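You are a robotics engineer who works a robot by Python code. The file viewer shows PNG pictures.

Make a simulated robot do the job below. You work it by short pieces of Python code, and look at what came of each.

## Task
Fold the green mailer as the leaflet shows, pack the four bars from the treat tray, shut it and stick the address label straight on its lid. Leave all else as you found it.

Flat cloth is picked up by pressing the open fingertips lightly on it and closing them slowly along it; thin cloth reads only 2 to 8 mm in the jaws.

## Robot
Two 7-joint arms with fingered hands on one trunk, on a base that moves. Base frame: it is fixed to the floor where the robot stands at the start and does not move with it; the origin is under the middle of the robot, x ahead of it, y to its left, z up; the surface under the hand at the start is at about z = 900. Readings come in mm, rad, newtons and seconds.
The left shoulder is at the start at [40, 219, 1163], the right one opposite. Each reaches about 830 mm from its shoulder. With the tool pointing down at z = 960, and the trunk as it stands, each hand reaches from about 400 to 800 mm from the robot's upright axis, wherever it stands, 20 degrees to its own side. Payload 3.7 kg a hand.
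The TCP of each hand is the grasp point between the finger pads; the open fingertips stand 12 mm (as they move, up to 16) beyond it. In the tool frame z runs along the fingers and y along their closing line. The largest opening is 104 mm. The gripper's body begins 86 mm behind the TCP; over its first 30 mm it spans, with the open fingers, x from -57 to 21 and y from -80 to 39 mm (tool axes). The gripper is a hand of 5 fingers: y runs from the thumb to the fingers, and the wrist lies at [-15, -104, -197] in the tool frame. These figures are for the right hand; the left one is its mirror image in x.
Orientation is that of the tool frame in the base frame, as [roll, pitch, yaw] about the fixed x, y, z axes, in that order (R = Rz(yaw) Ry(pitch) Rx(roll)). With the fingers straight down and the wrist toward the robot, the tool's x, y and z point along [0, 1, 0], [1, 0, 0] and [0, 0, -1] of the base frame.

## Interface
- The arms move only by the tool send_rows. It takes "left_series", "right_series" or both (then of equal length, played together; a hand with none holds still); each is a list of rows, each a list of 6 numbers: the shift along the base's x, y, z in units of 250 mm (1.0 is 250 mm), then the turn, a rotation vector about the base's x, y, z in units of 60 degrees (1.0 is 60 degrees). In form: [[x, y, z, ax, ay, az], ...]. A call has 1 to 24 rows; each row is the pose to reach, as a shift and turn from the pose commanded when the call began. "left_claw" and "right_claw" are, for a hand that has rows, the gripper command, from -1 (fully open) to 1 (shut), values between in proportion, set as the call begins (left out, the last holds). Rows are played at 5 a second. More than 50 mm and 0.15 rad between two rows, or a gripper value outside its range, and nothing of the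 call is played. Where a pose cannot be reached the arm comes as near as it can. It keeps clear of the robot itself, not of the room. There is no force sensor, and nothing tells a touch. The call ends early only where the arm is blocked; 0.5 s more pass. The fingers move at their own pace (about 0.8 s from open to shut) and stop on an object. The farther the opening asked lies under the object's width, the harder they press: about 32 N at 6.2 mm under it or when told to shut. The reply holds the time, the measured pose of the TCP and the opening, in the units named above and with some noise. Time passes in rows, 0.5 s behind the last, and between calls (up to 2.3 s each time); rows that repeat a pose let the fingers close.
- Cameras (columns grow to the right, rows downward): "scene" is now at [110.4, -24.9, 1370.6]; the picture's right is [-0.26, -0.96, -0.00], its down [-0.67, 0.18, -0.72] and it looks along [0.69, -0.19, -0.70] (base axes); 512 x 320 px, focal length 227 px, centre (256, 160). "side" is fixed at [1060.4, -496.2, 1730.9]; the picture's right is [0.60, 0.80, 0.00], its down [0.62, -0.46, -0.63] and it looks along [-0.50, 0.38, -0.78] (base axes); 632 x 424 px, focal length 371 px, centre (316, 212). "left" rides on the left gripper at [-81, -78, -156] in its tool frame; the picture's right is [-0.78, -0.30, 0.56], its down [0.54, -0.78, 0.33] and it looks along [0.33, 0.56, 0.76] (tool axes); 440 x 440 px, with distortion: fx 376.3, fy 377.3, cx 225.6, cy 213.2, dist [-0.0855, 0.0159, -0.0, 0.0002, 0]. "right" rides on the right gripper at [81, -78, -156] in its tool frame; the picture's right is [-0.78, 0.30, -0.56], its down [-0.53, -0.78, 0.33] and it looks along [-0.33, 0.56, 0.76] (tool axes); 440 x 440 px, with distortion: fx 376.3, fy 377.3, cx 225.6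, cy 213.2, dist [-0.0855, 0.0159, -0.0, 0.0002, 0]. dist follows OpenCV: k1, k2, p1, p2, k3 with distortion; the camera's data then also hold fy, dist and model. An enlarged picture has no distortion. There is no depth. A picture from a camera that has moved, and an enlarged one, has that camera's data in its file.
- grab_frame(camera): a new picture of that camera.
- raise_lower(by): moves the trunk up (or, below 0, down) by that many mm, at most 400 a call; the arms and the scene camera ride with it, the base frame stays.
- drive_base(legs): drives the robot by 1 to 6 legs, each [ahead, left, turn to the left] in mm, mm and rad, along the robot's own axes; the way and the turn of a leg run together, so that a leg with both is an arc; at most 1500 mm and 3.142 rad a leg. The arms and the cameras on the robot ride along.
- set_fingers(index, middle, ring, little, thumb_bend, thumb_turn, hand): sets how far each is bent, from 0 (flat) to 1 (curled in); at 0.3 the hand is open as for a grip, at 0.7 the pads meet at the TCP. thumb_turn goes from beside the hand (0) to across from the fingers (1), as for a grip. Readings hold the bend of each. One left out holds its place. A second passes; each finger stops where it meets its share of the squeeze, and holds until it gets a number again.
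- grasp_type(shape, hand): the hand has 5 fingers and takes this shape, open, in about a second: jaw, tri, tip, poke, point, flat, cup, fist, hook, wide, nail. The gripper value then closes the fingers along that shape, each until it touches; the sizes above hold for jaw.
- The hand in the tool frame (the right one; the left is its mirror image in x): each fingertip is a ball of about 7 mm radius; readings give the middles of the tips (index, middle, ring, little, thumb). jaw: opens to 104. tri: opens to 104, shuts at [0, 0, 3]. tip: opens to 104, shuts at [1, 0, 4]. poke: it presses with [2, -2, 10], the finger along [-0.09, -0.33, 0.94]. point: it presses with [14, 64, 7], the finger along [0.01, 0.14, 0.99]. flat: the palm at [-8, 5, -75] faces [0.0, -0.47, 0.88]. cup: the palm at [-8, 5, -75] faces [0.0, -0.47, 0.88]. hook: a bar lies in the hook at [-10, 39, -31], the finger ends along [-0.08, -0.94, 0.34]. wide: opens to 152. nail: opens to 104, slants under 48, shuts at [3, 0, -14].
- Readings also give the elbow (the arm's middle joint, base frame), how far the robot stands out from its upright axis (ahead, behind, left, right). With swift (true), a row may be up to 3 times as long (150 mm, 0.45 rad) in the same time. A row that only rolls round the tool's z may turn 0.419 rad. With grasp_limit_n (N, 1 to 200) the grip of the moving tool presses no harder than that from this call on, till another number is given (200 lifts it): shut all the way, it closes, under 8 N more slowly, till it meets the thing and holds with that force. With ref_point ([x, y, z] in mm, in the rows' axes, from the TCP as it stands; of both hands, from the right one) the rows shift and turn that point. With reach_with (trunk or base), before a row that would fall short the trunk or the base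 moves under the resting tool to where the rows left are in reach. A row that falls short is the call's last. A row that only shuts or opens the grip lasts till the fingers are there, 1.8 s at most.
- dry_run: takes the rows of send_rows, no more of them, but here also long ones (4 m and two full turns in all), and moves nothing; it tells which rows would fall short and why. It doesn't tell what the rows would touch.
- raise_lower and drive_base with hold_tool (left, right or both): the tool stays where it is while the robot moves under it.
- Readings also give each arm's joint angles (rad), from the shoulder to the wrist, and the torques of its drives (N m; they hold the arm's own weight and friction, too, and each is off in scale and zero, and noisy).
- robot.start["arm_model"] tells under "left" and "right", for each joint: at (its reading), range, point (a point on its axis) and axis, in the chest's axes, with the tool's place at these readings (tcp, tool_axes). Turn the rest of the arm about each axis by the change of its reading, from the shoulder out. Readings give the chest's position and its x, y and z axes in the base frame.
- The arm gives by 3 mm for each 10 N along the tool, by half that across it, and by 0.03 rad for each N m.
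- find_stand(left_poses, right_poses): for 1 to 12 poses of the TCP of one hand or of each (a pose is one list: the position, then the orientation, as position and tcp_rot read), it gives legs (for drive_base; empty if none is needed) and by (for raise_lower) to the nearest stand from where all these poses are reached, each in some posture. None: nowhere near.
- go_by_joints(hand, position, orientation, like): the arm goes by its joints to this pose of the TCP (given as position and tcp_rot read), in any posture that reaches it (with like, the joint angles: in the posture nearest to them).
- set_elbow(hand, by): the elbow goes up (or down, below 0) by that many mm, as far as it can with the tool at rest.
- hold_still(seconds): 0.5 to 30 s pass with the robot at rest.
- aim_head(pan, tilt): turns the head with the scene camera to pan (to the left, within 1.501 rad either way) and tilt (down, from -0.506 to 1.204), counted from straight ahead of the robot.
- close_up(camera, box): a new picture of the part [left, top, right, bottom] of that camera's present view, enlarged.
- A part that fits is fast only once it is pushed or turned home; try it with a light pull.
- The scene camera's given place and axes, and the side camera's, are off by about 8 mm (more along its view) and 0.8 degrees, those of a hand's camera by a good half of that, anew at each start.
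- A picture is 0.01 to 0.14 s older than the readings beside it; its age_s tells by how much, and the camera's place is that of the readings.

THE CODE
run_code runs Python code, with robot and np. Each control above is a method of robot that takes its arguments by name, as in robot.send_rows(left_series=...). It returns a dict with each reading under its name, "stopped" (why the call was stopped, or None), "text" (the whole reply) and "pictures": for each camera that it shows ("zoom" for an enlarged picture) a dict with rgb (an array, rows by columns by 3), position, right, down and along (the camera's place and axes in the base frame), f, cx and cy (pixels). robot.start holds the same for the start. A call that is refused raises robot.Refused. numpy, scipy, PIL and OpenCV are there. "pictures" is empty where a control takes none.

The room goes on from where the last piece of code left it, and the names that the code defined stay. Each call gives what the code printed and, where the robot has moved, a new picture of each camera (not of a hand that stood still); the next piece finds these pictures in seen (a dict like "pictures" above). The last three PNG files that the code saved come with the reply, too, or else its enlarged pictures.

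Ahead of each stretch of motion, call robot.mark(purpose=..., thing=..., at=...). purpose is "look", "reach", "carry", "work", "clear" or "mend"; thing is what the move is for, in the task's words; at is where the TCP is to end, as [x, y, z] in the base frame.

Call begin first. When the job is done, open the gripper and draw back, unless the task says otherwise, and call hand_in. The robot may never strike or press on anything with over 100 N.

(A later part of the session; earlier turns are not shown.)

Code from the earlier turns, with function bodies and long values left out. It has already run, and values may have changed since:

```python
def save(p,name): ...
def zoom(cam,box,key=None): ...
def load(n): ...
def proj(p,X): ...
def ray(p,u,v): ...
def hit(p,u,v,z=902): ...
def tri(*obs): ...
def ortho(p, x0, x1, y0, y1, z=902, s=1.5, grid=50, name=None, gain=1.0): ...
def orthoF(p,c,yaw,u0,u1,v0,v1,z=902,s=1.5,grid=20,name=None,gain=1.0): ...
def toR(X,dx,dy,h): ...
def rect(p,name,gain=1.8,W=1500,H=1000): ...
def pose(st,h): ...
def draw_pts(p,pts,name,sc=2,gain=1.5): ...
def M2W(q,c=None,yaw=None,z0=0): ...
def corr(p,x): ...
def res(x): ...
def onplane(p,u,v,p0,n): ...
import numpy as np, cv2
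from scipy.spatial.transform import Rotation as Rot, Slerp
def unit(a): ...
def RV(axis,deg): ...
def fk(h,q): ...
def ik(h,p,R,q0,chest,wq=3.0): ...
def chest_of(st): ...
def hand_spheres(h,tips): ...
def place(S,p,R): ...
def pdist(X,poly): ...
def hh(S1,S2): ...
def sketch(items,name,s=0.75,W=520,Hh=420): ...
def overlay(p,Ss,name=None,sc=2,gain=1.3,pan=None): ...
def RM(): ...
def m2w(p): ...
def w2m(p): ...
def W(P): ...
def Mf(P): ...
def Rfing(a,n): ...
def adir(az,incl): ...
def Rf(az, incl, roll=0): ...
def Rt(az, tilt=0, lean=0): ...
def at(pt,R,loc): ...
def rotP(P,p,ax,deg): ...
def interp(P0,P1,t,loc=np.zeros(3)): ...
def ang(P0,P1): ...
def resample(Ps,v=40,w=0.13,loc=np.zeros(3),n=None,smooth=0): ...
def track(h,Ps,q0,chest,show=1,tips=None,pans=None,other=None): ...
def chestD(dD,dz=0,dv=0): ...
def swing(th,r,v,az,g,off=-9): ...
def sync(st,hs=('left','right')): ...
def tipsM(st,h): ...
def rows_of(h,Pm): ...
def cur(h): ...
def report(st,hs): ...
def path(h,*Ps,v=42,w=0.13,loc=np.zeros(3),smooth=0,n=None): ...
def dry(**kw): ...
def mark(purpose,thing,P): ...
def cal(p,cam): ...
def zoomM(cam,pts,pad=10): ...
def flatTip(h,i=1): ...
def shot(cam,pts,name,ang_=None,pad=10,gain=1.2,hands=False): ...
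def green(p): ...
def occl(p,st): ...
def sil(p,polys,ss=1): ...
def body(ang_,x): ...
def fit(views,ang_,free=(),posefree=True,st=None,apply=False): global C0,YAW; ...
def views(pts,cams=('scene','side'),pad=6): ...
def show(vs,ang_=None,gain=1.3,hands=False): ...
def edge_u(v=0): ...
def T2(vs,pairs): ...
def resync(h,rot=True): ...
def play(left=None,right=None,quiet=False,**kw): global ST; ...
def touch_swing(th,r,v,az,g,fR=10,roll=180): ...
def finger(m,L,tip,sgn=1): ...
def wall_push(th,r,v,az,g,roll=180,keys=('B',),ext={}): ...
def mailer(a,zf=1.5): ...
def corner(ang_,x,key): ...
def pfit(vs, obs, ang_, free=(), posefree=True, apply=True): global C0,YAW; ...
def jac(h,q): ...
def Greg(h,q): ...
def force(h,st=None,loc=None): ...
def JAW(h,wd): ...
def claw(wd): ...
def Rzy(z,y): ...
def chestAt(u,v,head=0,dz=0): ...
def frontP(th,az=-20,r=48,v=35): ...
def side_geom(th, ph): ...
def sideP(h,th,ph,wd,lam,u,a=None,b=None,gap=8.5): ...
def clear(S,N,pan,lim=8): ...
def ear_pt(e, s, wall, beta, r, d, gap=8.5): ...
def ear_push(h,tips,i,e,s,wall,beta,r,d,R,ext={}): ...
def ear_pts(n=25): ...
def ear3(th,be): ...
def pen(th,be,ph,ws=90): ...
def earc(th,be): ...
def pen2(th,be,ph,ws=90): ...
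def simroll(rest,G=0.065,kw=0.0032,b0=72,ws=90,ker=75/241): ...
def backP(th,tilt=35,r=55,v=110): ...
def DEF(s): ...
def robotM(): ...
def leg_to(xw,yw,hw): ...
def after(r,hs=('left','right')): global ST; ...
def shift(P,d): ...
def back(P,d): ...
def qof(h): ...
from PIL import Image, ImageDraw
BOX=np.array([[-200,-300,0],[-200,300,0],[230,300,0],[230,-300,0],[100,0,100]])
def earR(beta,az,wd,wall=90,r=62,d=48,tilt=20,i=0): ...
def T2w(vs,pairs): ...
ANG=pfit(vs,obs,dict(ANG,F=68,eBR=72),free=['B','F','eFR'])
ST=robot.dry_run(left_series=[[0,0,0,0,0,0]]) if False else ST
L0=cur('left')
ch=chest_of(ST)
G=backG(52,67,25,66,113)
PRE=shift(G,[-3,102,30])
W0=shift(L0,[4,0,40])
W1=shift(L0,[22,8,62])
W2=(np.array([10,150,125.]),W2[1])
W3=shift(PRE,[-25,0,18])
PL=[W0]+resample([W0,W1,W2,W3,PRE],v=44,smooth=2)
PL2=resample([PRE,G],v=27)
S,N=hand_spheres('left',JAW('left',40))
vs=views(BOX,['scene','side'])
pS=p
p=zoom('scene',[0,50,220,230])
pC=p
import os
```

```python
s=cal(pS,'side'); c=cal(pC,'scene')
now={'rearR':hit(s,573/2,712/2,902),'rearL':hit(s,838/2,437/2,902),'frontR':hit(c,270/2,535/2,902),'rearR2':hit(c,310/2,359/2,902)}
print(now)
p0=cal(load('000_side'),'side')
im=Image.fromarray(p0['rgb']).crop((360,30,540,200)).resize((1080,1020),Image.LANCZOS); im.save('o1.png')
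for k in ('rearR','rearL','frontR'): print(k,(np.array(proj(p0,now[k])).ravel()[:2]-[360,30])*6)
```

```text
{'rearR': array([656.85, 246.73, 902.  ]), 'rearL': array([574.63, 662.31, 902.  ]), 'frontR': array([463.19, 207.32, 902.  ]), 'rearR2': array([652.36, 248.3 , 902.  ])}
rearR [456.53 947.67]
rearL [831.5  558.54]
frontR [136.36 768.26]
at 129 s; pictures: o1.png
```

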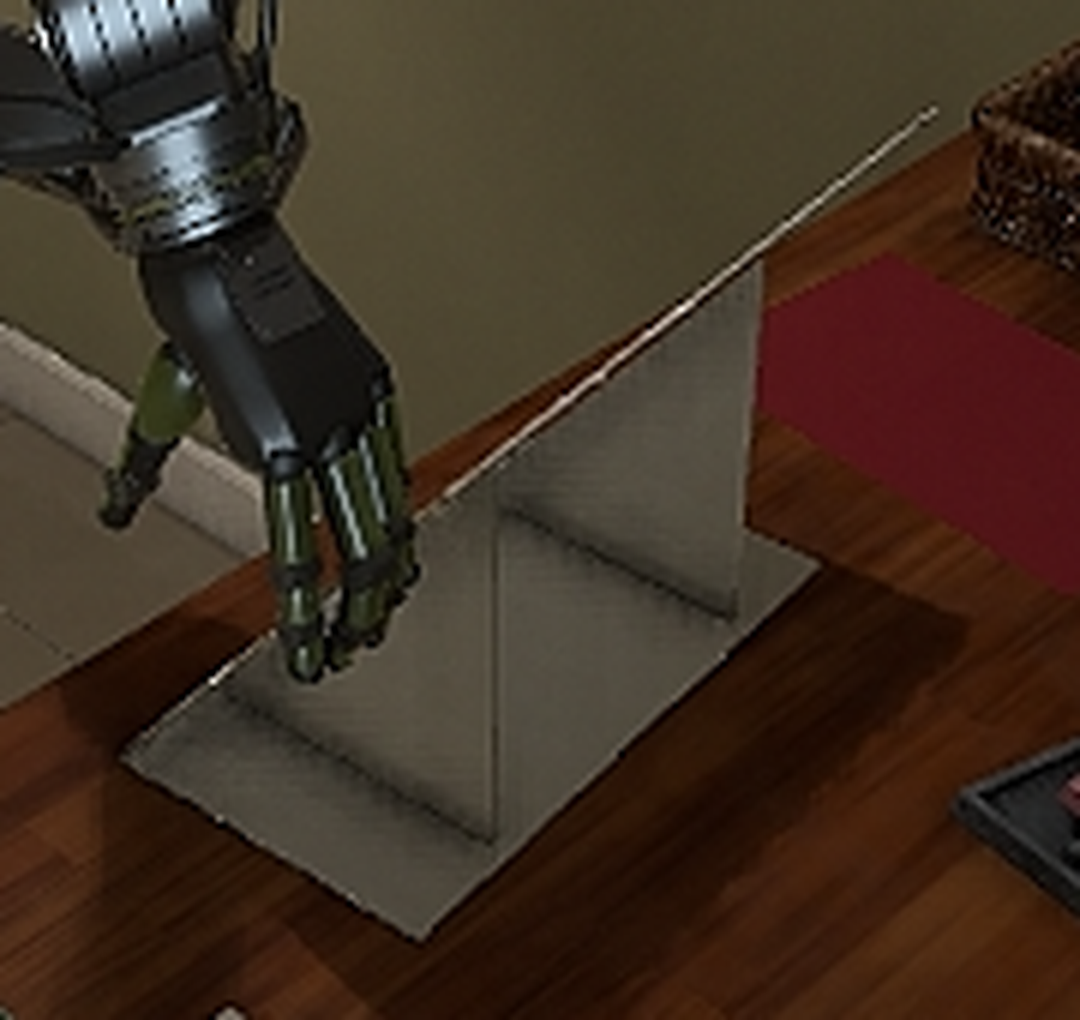

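```python
X,e=tri((c,67/2,73/2),(s,497/2,472/2)); print('topR',X,e)
X2=hit(s,920/2,117/2,X[2]); print('topL',X2)
DEF('''
def arm_spheres(h,P,q,ch):
    S,N=hand_spheres(h,JAW(h,60)); X=place(S,*P); Xw=np.c_[np.array([m2w(p) for p in X[:,:3]]),X[:,3]]
    r=ik(h,*W(P),q,ch); pts=r[3]; el,wr=np.array(pts[3]),np.array(pts[5])
    return np.vstack([Xw]+[np.r_[el+(wr-el)*t,52] for t in np.linspace(0,1,7)]),r[0]
def leaf_clear(h,Ps,q=None):
    ch=chest_of(ST); q=qof(h) if q is None else q; out=[]
    for P in Ps:
        X,q=arm_spheres(h,P,q,ch); out.append(int(min((pdist(X[:,:3],poly)-X[:,3]).min() for poly in LEAF)))
    return out
''')
fR=now['frontR']; rR=now['rearR']; rL=now['rearL']; fL=fR+rL-rR
LEAF=[np.array([fR,fL,X+(fL-fR),X]),np.array([fR,fL,rL,rR]),np.array([fR+(fL-fR)*0.2,rR+(fL-fR)*0.2,X+(fL-fR)*0.2]),np.array([fR+(fL-fR)*0.8,rR+(fL-fR)*0.8,X+(fL-fR)*0.8])]
print(len(ik('left',*W(G),qof('left'),ch)), ik('left',*W(G),qof('left'),ch)[3][3], ST['left_elbow'])
print(leaf_clear('left',[PRE]+PL2+[backG(85,105,25,66,113)]))
```

```text
topR [ 589.3   192.07 1146.02] [39.4, 39.4]
topL [ 517.23  689.22 1146.02]
4 [254.43 199.28 999.35] [243.8, 227.9, 1021.2]
[-35, -34, -22, 0, 24, 46]
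at 129 s; pictures: none, as the robot has not moved
```

```python
X=hit(c,67/2,73/2,1180); X2=hit(s,920/2,117/2,1180); print(X,X2)
LEAF=[np.array([fR,fL,X+(fL-fR),X]),np.array([fR,fL,rL,rR]),np.array([fR+(fL-fR)*0.2,rR+(fL-fR)*0.2,X+(fL-fR)*0.2]),np.array([fR+(fL-fR)*0.8,rR+(fL-fR)*0.8,X+(fL-fR)*0.8])]
print(leaf_clear('left',[PRE]+PL2+[backG(85,105,25,66,113)]))
play(left=PL2[1:],quiet=True)
play(left=[G],left_claw=1)
print(ST['left_fingertips'])
vs=views(BOX,['scene','side'])
show(vs,ANG)
```

```text
[ 573.73  208.95 1180.  ] [ 548.63  620.27 1180.  ]
[-52, -42, -16, 8, 30, 46]
left tcp [119.4 112.2  52.4] dev [-0.7 -0.8 -1.1] rot [-0.   0.1  0.1] w 0.3 q [ 0.79  0.68 -0.5   1.29  1.55 -1.09  0.83] elb [-230.  366.  100.]
   tips [[129.0, 106.0, 53.0], [119.9, 113.8, 39.0], [112.3, 122.6, 28.6], [111.7, 141.3, 18.9], [114.7, 108.0, 53.3]] bend [0.68, 0.7, 0.71, 0.71, 0.7, 1.0]
[[-6.5, 8.6, 3.8], [11.7, 5.7, 3.7], [26.8, 2.8, 1.0], [43.0, 6.0, -12.1], [-0.8, -4.7, 4.2]]
at 133 s; pictures: scene, left, side, o1.png, o2.png
```

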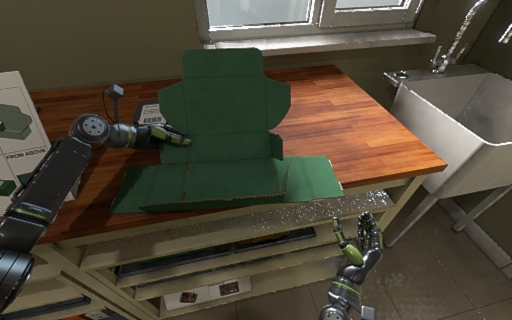

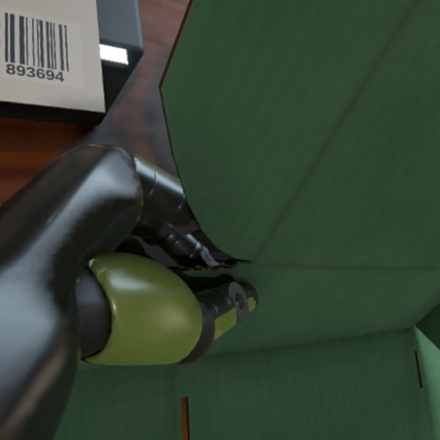

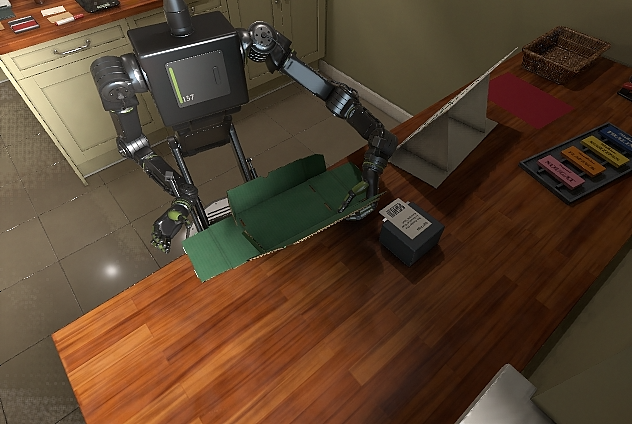

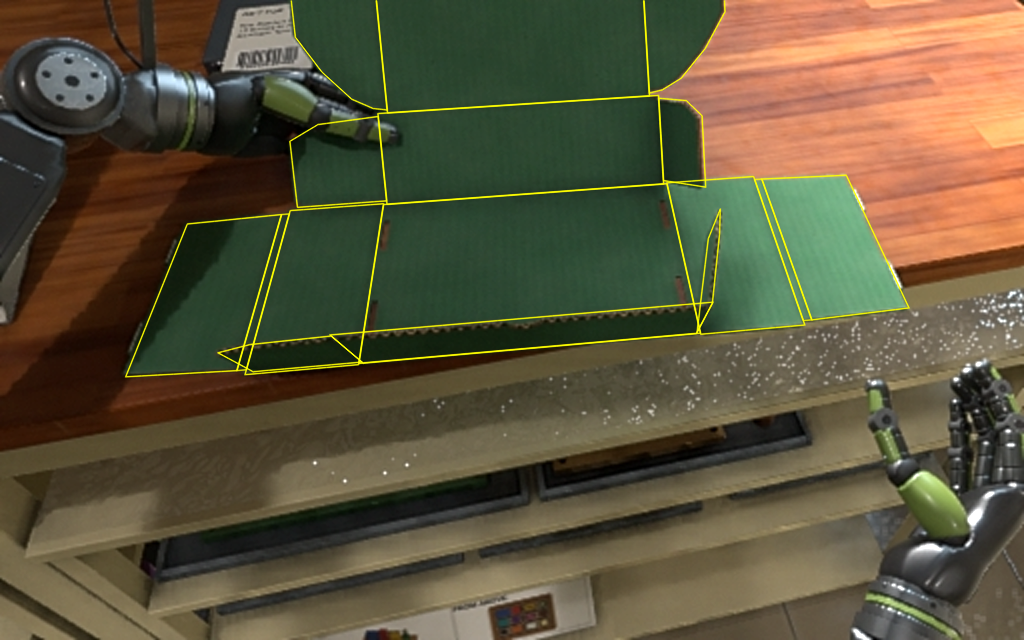

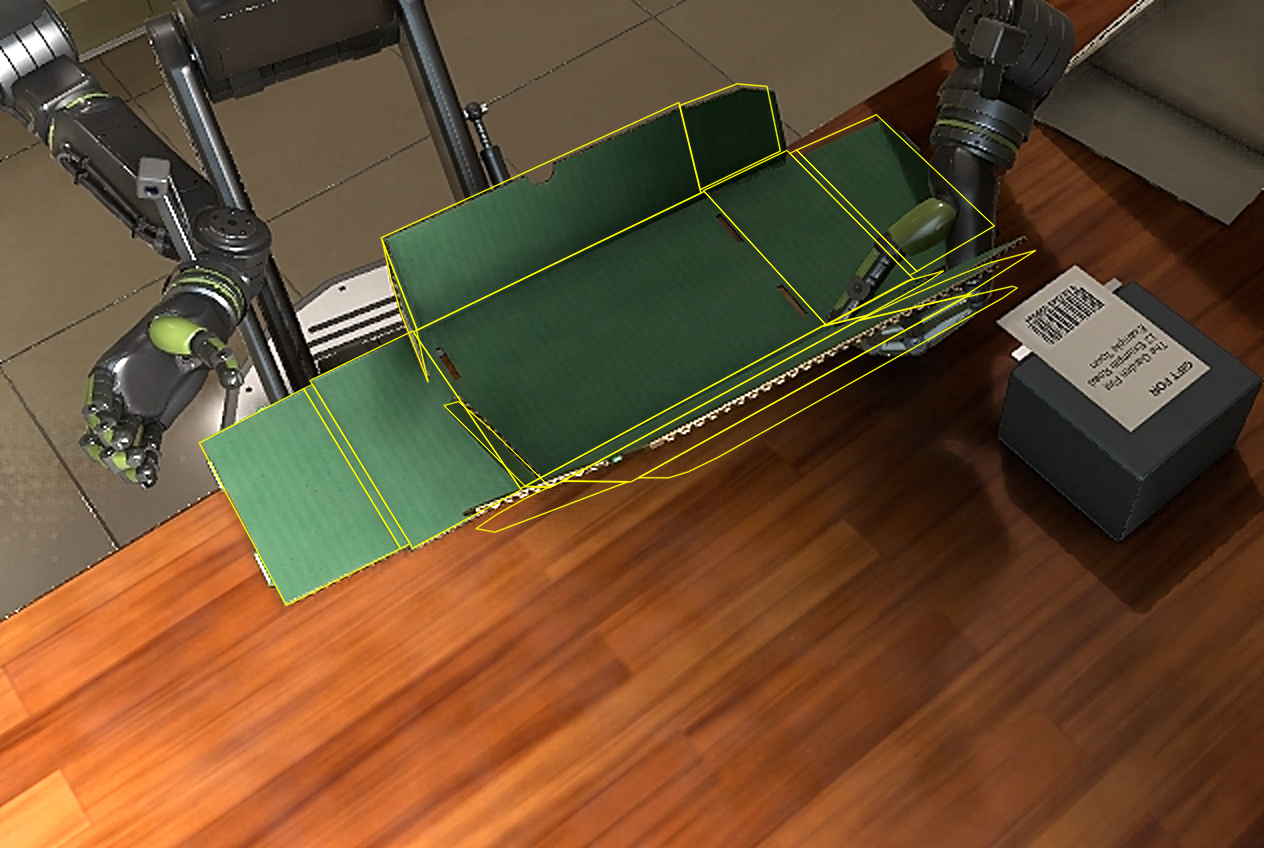

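```python
print([round(edge_u(v),1) for v in(-280,-250,-200,-171,-120,0,120,200,280)])
KS=[(0,0,66,20,-62,58),(12,0,66,21,-61,58),(25,4,66,22,-60,58),(40,10,66,25,-58,58),(55,16,66,29,-56,58),(70,22,66,35,-54,58),(84,30,66,42,-52,57),(87,55,66,52,-50,52),(88,90,66,65,-47,44),(88,125,45,78,-44,40),(90,155,25,85,-44,38),(90,180,9,88,-44,36)]
ch=chest_of(ST)
for k in KS:
    P,b=sideP('right',*k); print(k,P[0],round(b),chk('right',k[2],P,dict(ANG,B=85,F=72 if k[1]<60 else 85,eFR=max(75,k[0]),eBR=max(72,k[0]),oR=k[0],iR=k[1]),7))
margins('right',[sideP('right',*k)[0] for k in KS],qof('right'),ch)
LB=lambda th,thh: shift(backG(th,thh,25,66,113),[2,0,0])
PL=[LB(a,b) for a,b in zip(np.linspace(52,80,6)[1:],np.linspace(67,101,6)[1:])]
S0=sideP('right',*KS[0])[0]; Spre=shift(S0,[-34,0,-7])
PR=path('right',Spre,n=5)
print([chk('right',66,P,ANG,10) for P in PR], leaf_clear('left',PL))
mark('work','back wall of the green mailer',PL[-1])
play(left=PL,right=PR)
vs=views(BOX,['scene','side'])
show(vs,dict(ANG,B=80))
```

```text
[np.float64(-33.2), np.float64(-36.4), np.float64(-41.7), np.float64(-44.8), np.float64(-50.3), np.float64(-63.1), np.float64(-75.9), np.float64(-84.5), np.float64(-93.0)]
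(0, 0, 66, 20, -62, 58) [ -66.84 -221.94  -11.77] 53 ['oR:thT -0', 'iR:idxT -0']
(12, 0, 66, 21, -61, 58) [ -65.81 -222.56    8.91] 53 ['oR:thT -1', 'iR:idxT -0']
(25, 4, 66, 22, -60, 58) [ -64.77 -217.72   32.81] 53 ['oR:thT -1', 'iR:idxT 0']
(40, 10, 66, 25, -58, 58) [ -62.67 -204.73   58.31] 52 ['oR:thT -1', 'iR:idxT 0']
(55, 16, 66, 29, -56, 58) [ -60.5  -185.03   78.88] 52 ['oR:thT -0', 'iR:idxT 0']
(70, 22, 66, 35, -54, 58) [ -58.22 -160.41   92.86] 51 ['oR:thT -1', 'iR:idxT 0']
(84, 30, 66, 42, -52, 57) [ -55.83 -133.8    97.92] 50 ['eFR:thT 4', 'oR:thT -1', 'iR:idxT 0']
(87, 55, 66, 52, -50, 52) [ -53.17 -119.09   90.77] 47 ['eFR:thT 3', 'oR:thT -1', 'iR:idxT 0']
(88, 90, 66, 65, -47, 44) [ -49.18 -105.75   75.26] 52 ['eFR:thT 3', 'oR:thT -1', 'iR:idxT 0']
(88, 125, 45, 78, -44, 40) [ -45.15 -108.98   59.89] 44 ['eFR:thT 3', 'oR:thT -1', 'iR:idxT 0']
(90, 155, 25, 85, -44, 38) [ -44.43 -115.2    52.05] 34 ['eFR:thT 3', 'oR:thT -1', 'sR:lit 7', 'iR:idxT 0']
(90, 180, 9, 88, -44, 36) [ -44.13 -119.13   39.6 ] 47 ['eFR:thT 3', 'oR:thT -1', 'iR:idxT 0']
right 0.33(j2) 0.42(j2) 0.52(j2) 0.65(j2) 0.75(j4) 0.68(j4) 0.60(j4) 0.59(j4) 0.63(j4) 0.71(j3) 0.67(j3) 0.38(j3)
[[], [], [], [], []] [33, 34, 37, 40, 42]
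left tcp [ 93.6 112.5  66.8] dev [ 0.6 -0.5  0.3] rot [-0.1 -0.1  0. ] w 0.3 q [ 0.45  0.73 -0.31  1.61  1.61 -0.66  0.36] elb [-295.  386.   54.]
   tips [[102.9, 106.0, 72.6], [100.1, 112.8, 59.0], [97.3, 124.3, 43.3], [104.0, 141.9, 34.4], [90.9, 110.1, 68.3]] bend [0.67, 0.71, 0.72, 0.71, 0.71, 1.0]
right tcp [-100.  -223.9  -19.7] dev [ 0.9 -2.  -0.9] rot [-0.3  0.2  0.1] w 68.6 q [-0.18  0.13 -0.64  1.72  1.3   1.26  0.42] elb [-528. -265.  -53.]
   tips [[-97.7, -264.9, -15.8], [-91.9, -262.6, -31.0], [-90.2, -263.4, -48.7], [-97.9, -263.5, -67.2], [-96.9, -183.1, -15.8]] bend [0.44, 0.44, 0.44, 0.45, 0.43, 1.0]
at 135 s; pictures: scene, right, left, side, o1.png, o2.png
```

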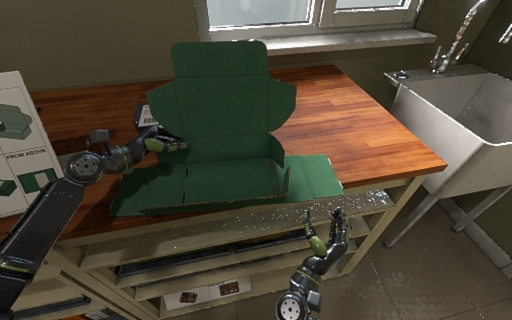

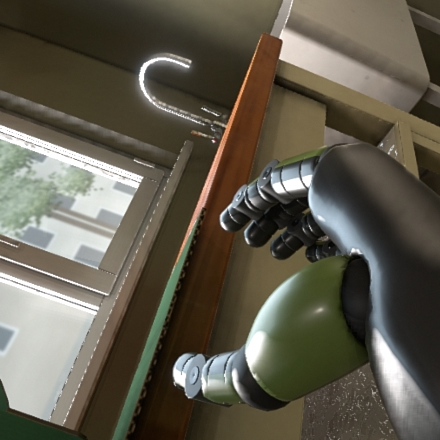

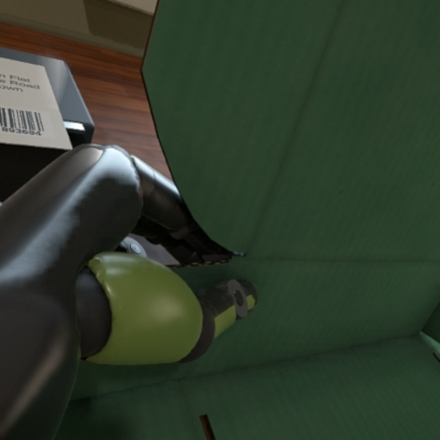

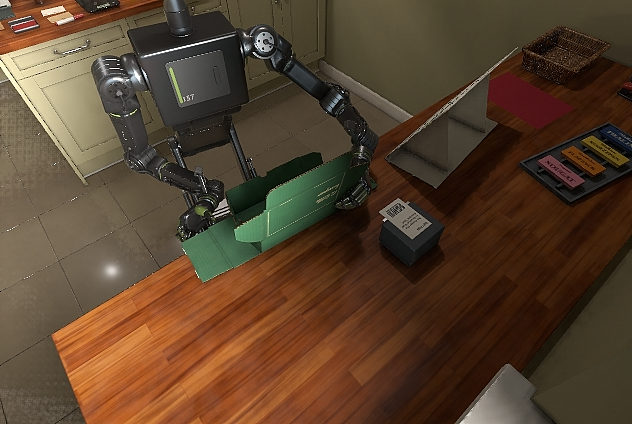

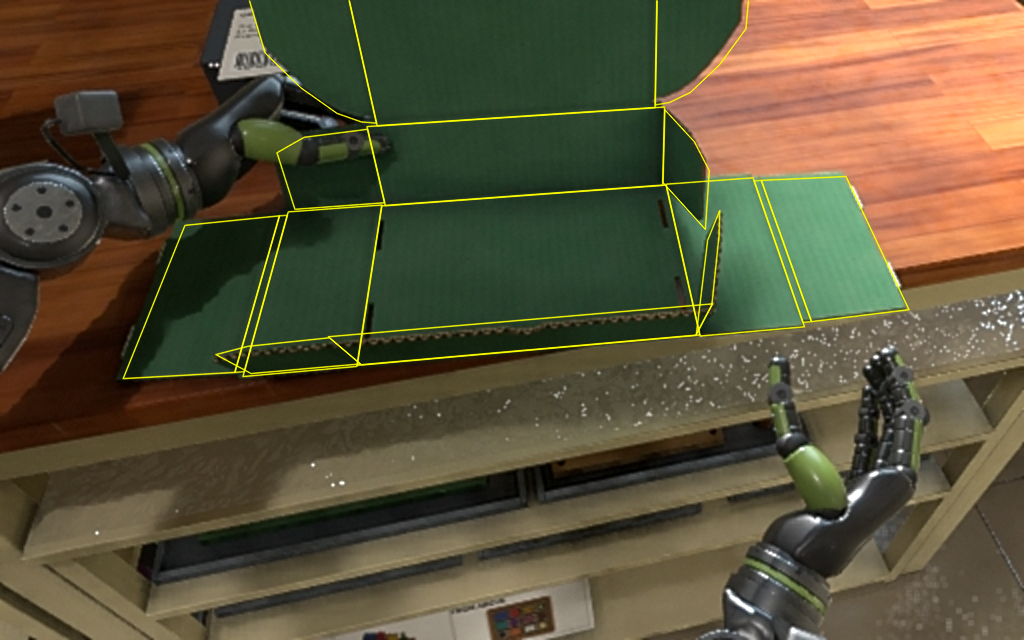

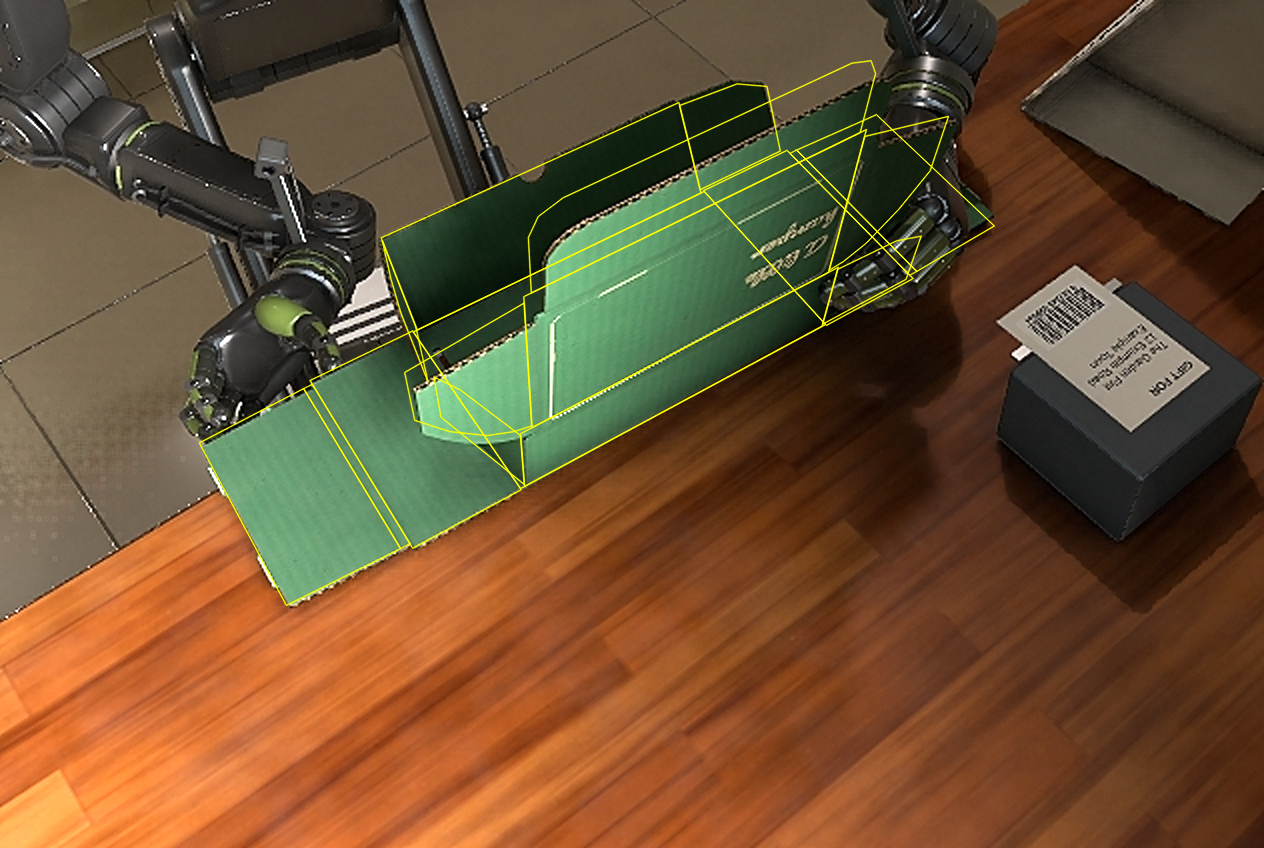

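```python
SP=lambda k,h='right': sideP(h,*k)[0]
mark('work','right side wall of the green mailer',SP(KS[6]))
PR=[shift(S0,[-14,0,-7]),shift(S0,[0,0,-5])]+[SP(k) for k in KS[1:4]]
dry(right=PR)
play(right=PR)
vs=views(BOX,['scene','side'])
show(vs,dict(ANG,B=77,oR=40,iR=10))
```

```text
every row is in reach
right fingertips at the last pose, as now bent (base frame): [[396.0, -403.0, 991.0], [403.0, -414.0, 979.0], [407.0, -426.0, 968.0], [400.0, -440.0, 954.0], [400.0, -348.0, 931.0]]
Traceback (most recent call last):
  File "code110", line 5, in <module>
    play(right=PR)
    ~~~~^^^^^^^^^^
Refused: row 3 steps farther than a row can; nothing moved
at 135 s; pictures: scene, side
```

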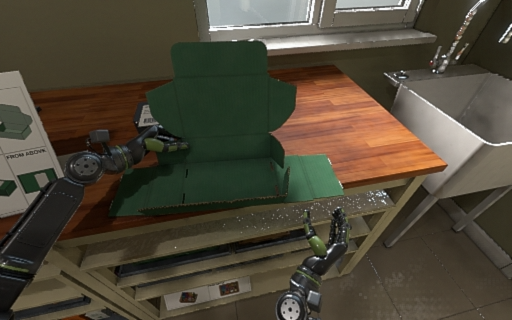

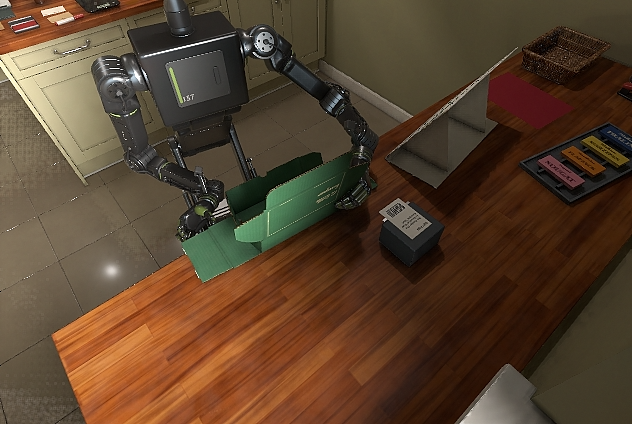

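```python
DEF('''
def side_rows(h,ks,w=0.125):
    Ps=[]
    for a,b in zip(ks[:-1],ks[1:]):
        for t in np.linspace(0,1,5)[:-1]: Ps.append(sideP(h,*(np.array(a)*(1-t)+np.array(b)*t))[0])
    Ps.append(sideP(h,*ks[-1])[0])
    return resample(Ps,v=30,w=w)
''')
PR=[shift(S0,[-14,0,-7]),shift(S0,[0,0,-4])]+side_rows('right',KS[:4]); print(len(PR))
play(right=PR)
vs=views(BOX,['scene','side'])
show(vs,dict(ANG,B=77,oR=40,iR=10))
```

```text
9
right tcp [ -63.  -207.3   56.7] dev [-0.4 -2.5 -1.6] rot [ 0.  -0.1 -0.1] w 68.0 q [ 0.02  0.4  -0.71  1.71  1.01  1.17  0.07] elb [-477. -354.  -33.]
   tips [[-61.1, -233.0, 89.9], [-54.4, -241.5, 77.7], [-51.0, -254.8, 66.3], [-57.0, -268.8, 53.3], [-59.9, -176.3, 29.8]] bend [0.44, 0.45, 0.44, 0.45, 0.43, 0.99]
at 137 s; pictures: scene, right, side, o1.png, o2.png
```

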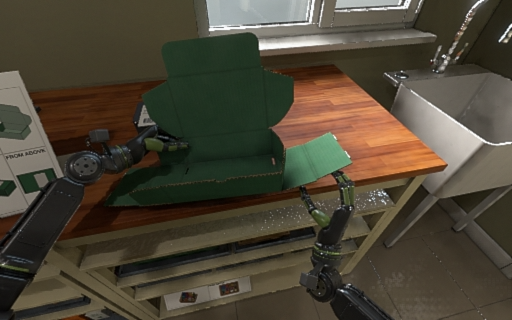

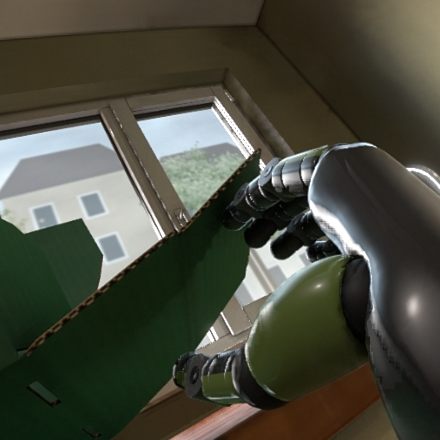

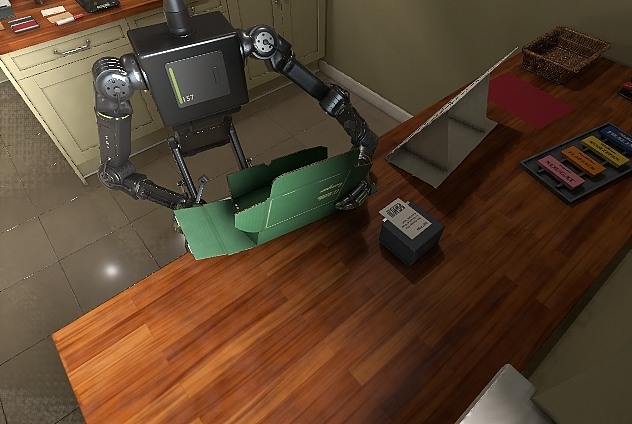

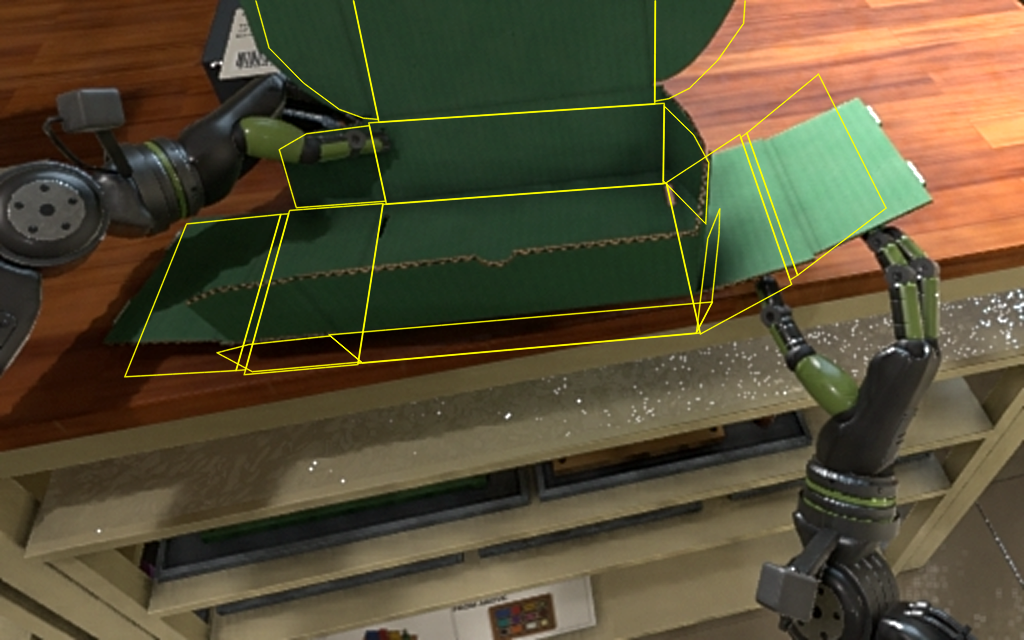

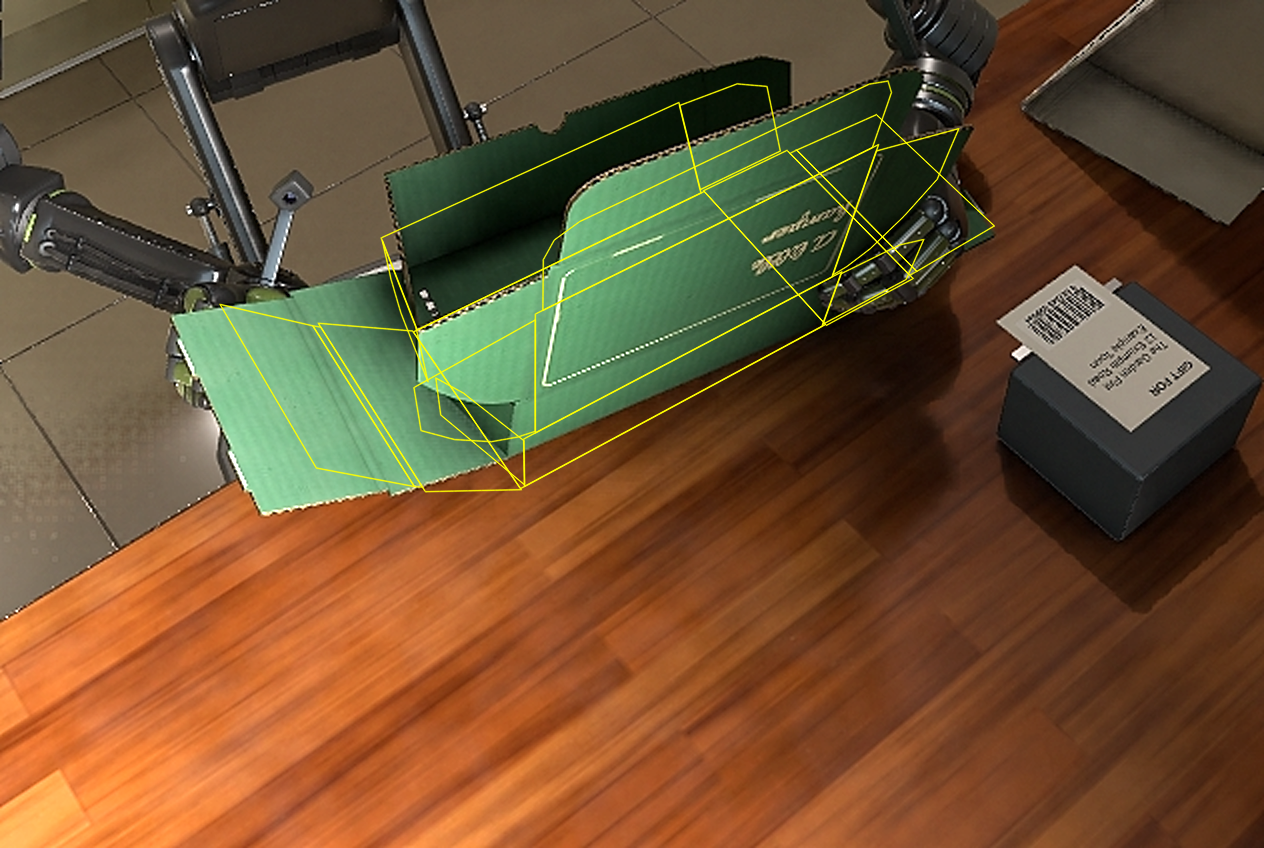

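```python
DEF('''
def tpan(ang,x):
    R=Rot.from_rotvec(np.radians(x[3:6])).as_matrix()
    return {k:v@R.T+x[:3] for k,v in mailer(ang).items()}
def fit6(vs,obs,ang,free=(),x0=None):
    x0=np.zeros(6) if x0 is None else np.array(x0,float)
    def f(y):
        a=dict(ang,**dict(zip(free,y[6:]))); pn=tpan(a,y[:6])
        return np.concatenate([np.array(proj(vs[i],m2w(pn[k[0]][k[1]]))).ravel()[:2]-np.array(uv)/2 for i,k,uv in obs])
    s=least_squares(f,np.r_[x0,[ang.get(k,0) for k in free]],loss='soft_l1',f_scale=2)
    a=dict(ang,**{k:round(float(v),1) for k,v in zip(free,s.x[6:])})
    print('pose',np.round(s.x[:6],1),{k:a[k] for k in free},'res',np.round(np.abs(s.fun.reshape(-1,2)).max(1),1))
    return a,s.x[:6]
def show6(vs,ang,x,gain=1.3,keys=None):
    pn=tpan(ang,np.array(x,float))
    for i,v in enumerate(vs):
        im=Image.fromarray(np.clip(v['rgb']*gain,0,255).astype('uint8')); im=im.resize((im.width*2,im.height*2),Image.LANCZOS); d=ImageDraw.Draw(im)
        for k,poly in pn.items():
            if keys and k not in keys: continue
            pts=[tuple(2*np.array(proj(v,m2w(p))).ravel()[:2]) for p in poly]; d.line(pts+pts[:1],fill=(255,255,0))
        im.save('o%d.png'%(i+1))
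''')
obs=[(0,('iR',2),(857,98)),(0,('iR',3),(931,201)),(0,('iL',3),(103,343)),(1,('iR',3),(172,315)),(1,('iR',2),(262,515)),(1,('fR',2),(417,329)),(1,('fL',2),(970,126)),(1,('eFL',3),(790,62)),(1,('F',1),(385,174)),(0,('F',1),(703,233)),(1,('oR',2),(390,495)),(1,('oR',3),(290,295)),(0,('oR',3),(813,261)),(1,('base',1),(507,457)),(0,('eFL',3),(187,301))]
A6,X6=fit6(vs,obs,dict(ANG,B=70,oR=15,iR=5),free=['B','F','oR','iR','oL'],x0=[0,0,20,-6,6,0])
show6(vs,A6,X6); print(tpan(A6,X6)['base'])
```

```text
pose [-4.6  0.6 30.3 -4.5 11.8 -2.6] {'B': 88.6, 'F': 68.9, 'oR': 13.3, 'iR': 11.8, 'oL': 2.6} res [0.6 0.3 0.6 0.4 0.8 0.9 1.5 1.1 0.4 2.2 1.3 0.6 0.9 1.7 0.7]
[[ -86.6  -118.08   58.1 ]
 [  68.87 -126.5    25.9 ]
 [  77.97  119.49    5.49]
 [ -77.51  127.91   37.7 ]]
at 137 s; pictures: o1.png, o2.png
```

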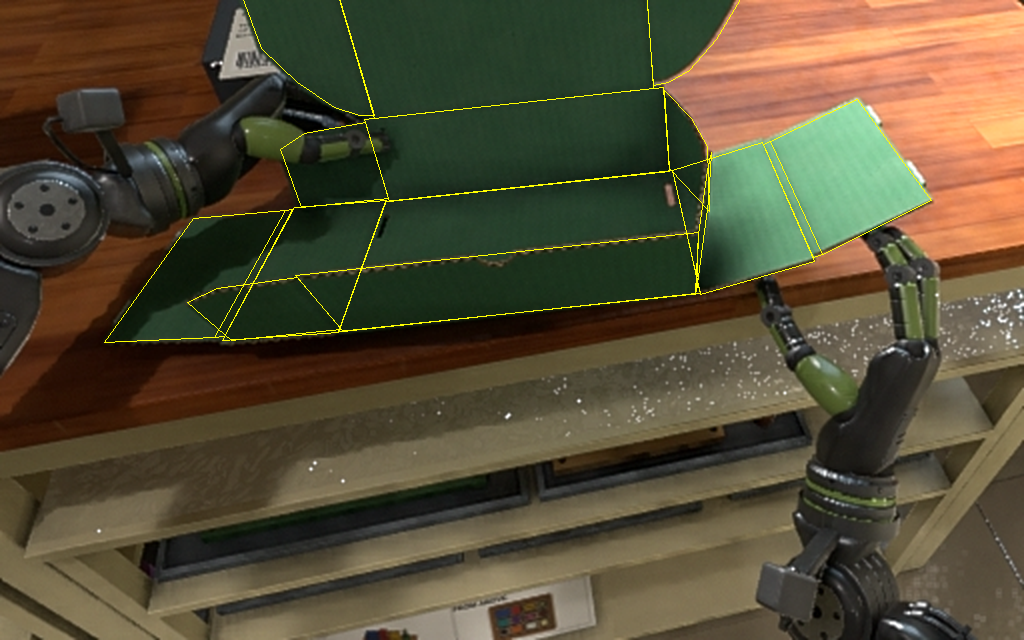

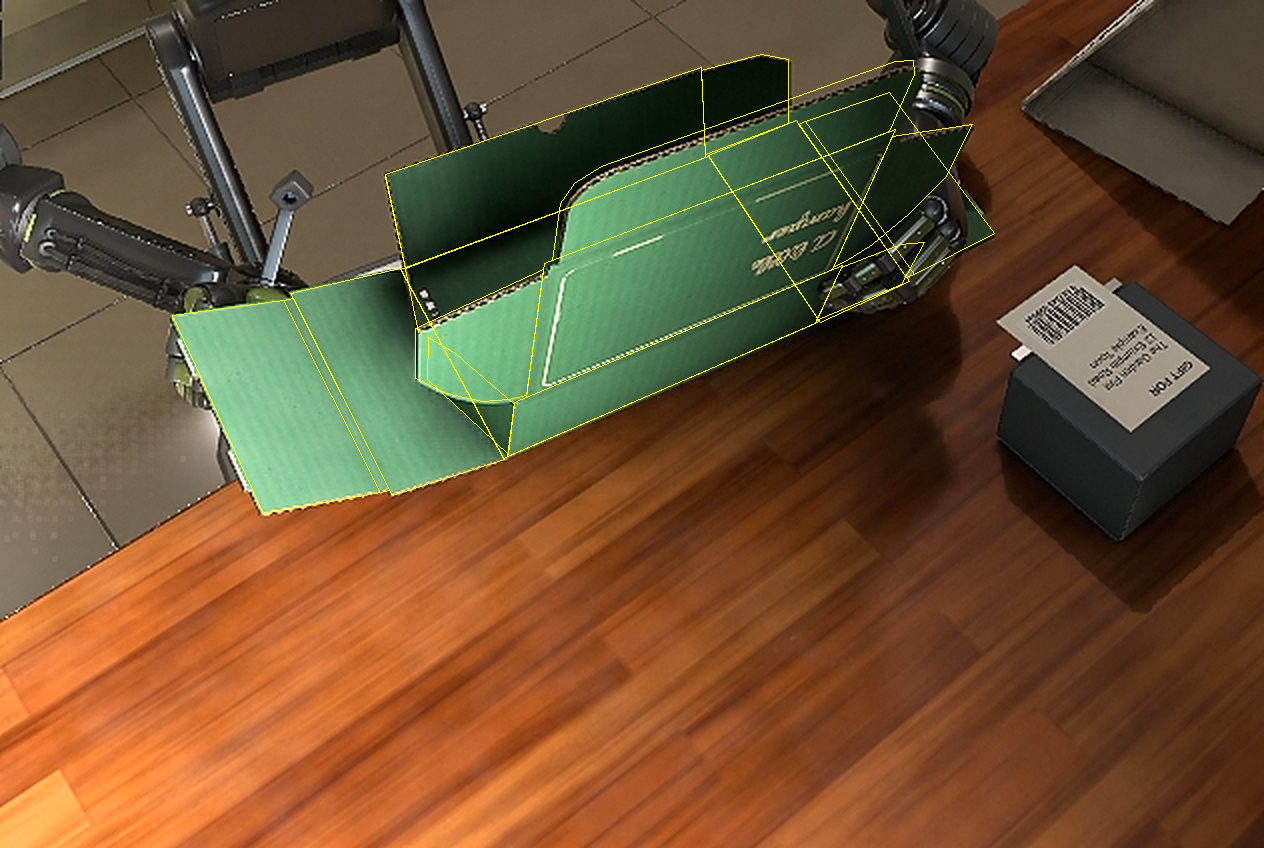

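```python
PR=side_rows('right',KS[3:6]); print(len(PR))
play(right=PR)
vs=views(BOX,['scene','side'])
show6(vs,dict(ANG,B=77,oR=70,iR=22),np.zeros(6))
```

```text
6
right tcp [ -57.2 -160.5   92.9] dev [ 1.  -0.1  0. ] rot [ 0.1  0.1 -0.2] w 68.3 q [ 0.18  0.69 -0.77  1.85  0.77  0.83 -0.05] elb [-446. -436.   14.]
   tips [[-57.8, -159.7, 133.6], [-47.2, -172.7, 130.9], [-40.9, -189.4, 130.3], [-43.6, -209.1, 128.6], [-54.5, -152.4, 52.7]] bend [0.44, 0.45, 0.44, 0.45, 0.43, 0.99]
at 140 s; pictures: scene, right, side, o1.png, o2.png
```

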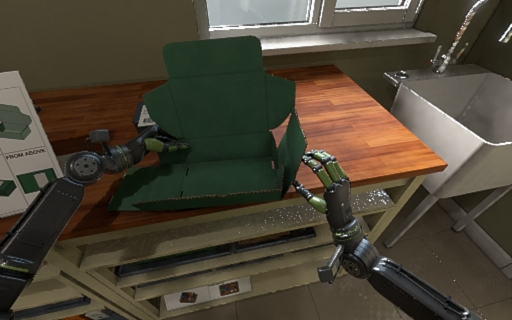

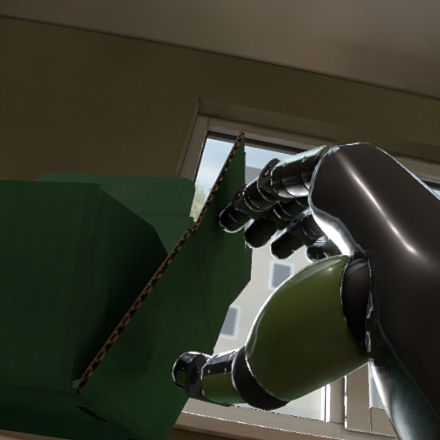

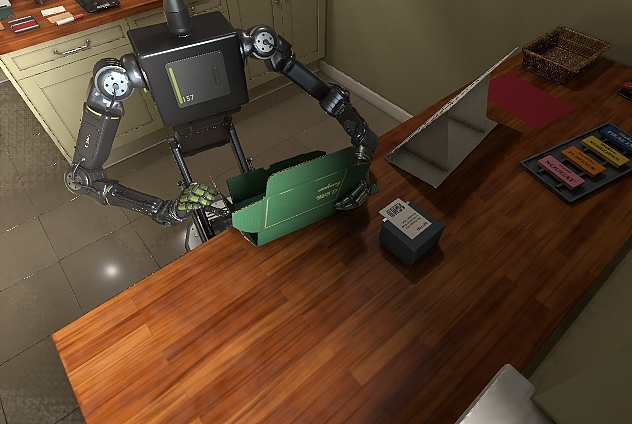

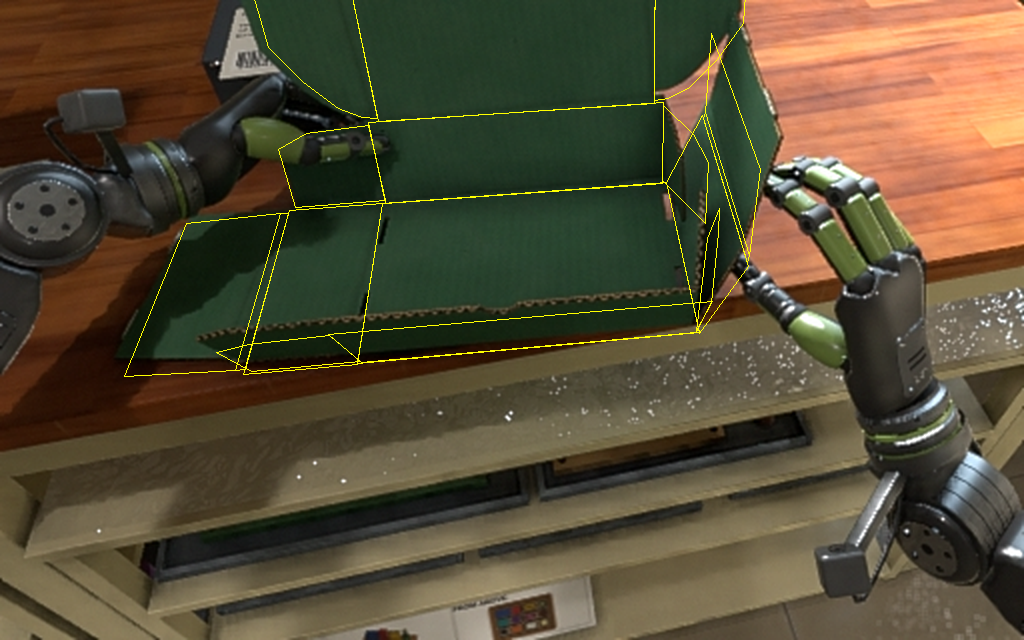

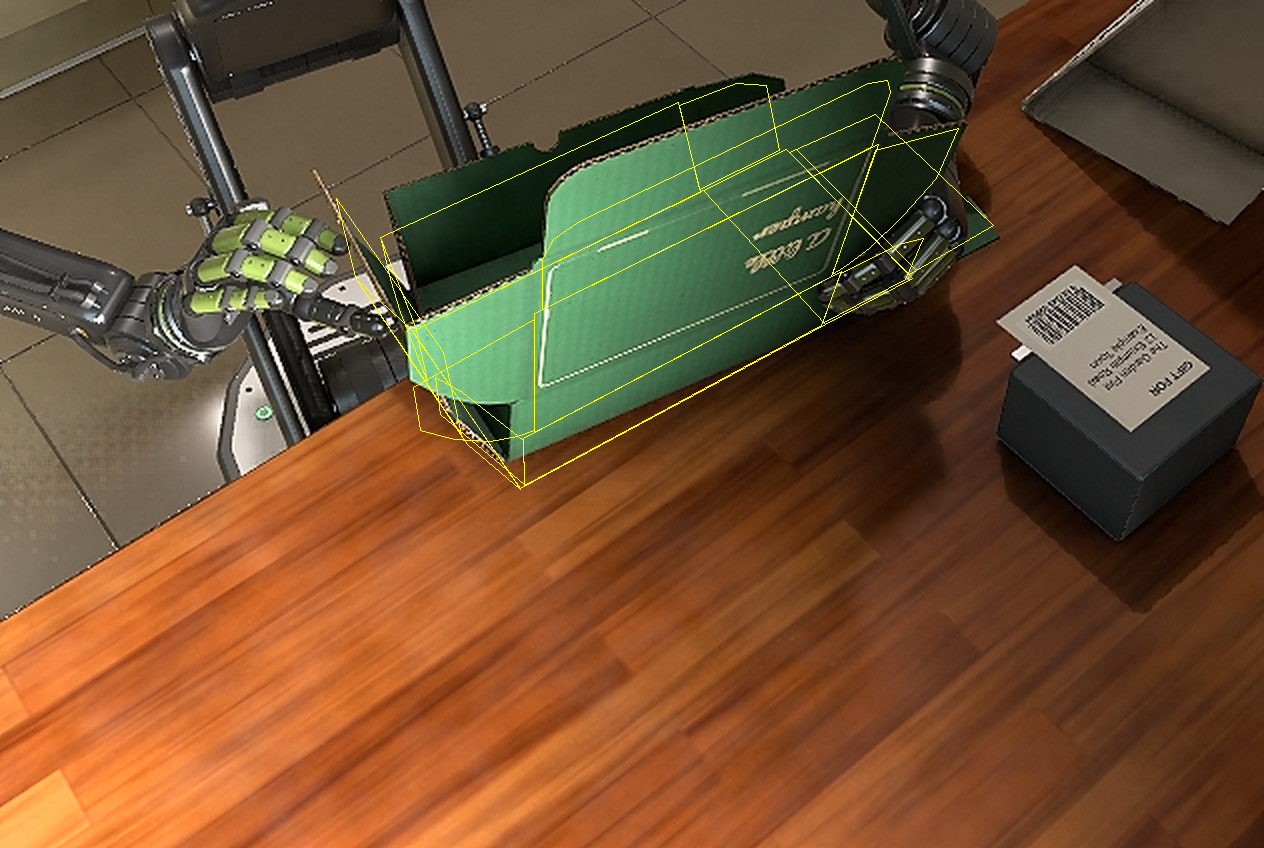

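```python
obs=[(0,('iR',2),(747,24)),(0,('iR',3),(781,137)),(0,('iL',3),(115,358)),(1,('iR',3),(314,171)),(1,('fR',2),(407,326)),(1,('fL',2),(964,123)),(1,('eFL',3),(783,80)),(1,('F',1),(383,192)),(0,('F',1),(698,288)),(0,('oR',3),(751,243)),(1,('base',1),(508,461)),(0,('eFL',3),(198,340)),(1,('iL',2),(1000,238)),(0,('oR',2),(707,100))]
A6,X6=fit6(vs,obs,dict(ANG,B=80,oR=65,iR=15),free=['B','F','oR','iR','oL'],x0=[0,0,20,-5,3,-2])
show6(vs,A6,X6); pn=tpan(A6,X6); print(pn['base']); print(pn['oR'],pn['iR'])
Rb=Rot.from_rotvec(np.radians(X6[3:])).as_matrix(); print('R tips in box frame',(tipsM(ST,'right')-X6[:3])@Rb); print('L tips',(tipsM(ST,'left')-X6[:3])@Rb)
```

```text
pose [-4.7  2.  14.4 -3.9  4.2 -3. ] {'B': 83.5, 'F': 66.1, 'oR': 65.2, 'iR': 12.8, 'oL': 3.0} res [4.8 0.8 0.6 0.8 0.3 1.  0.7 0.8 0.1 2.  1.1 0.1 0.4 2.2]
[[ -89.91 -116.51   30.21]
 [  68.43 -125.29   18.76]
 [  80.84  120.8     1.59]
 [ -77.51  129.58   13.04]]
[[ -90.91 -116.45   30.28]
 [  69.43 -125.35   18.69]
 [  73.16 -153.48   91.88]
 [ -87.18 -144.58  103.47]] [[ -82.83 -146.44  109.47]
 [  69.54 -154.9    98.45]
 [  71.41 -165.67  174.22]
 [ -74.98 -157.55  184.81]]
R tips in box frame [[ -52.55 -172.11  103.97]
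 [ -41.13 -184.33  101.19]
 [ -33.9  -200.6   100.  ]
 [ -35.38 -220.3    96.85]
 [ -43.84 -159.03   24.16]]
L tips [[ 96.89 105.6   72.45]
 [ 95.36 114.86  55.44]
 [ 95.01 125.64  43.74]
 [ 98.79 144.11  36.72]
 [ 84.72 109.82  65.47]]
at 140 s; pictures: o1.png, o2.png
```

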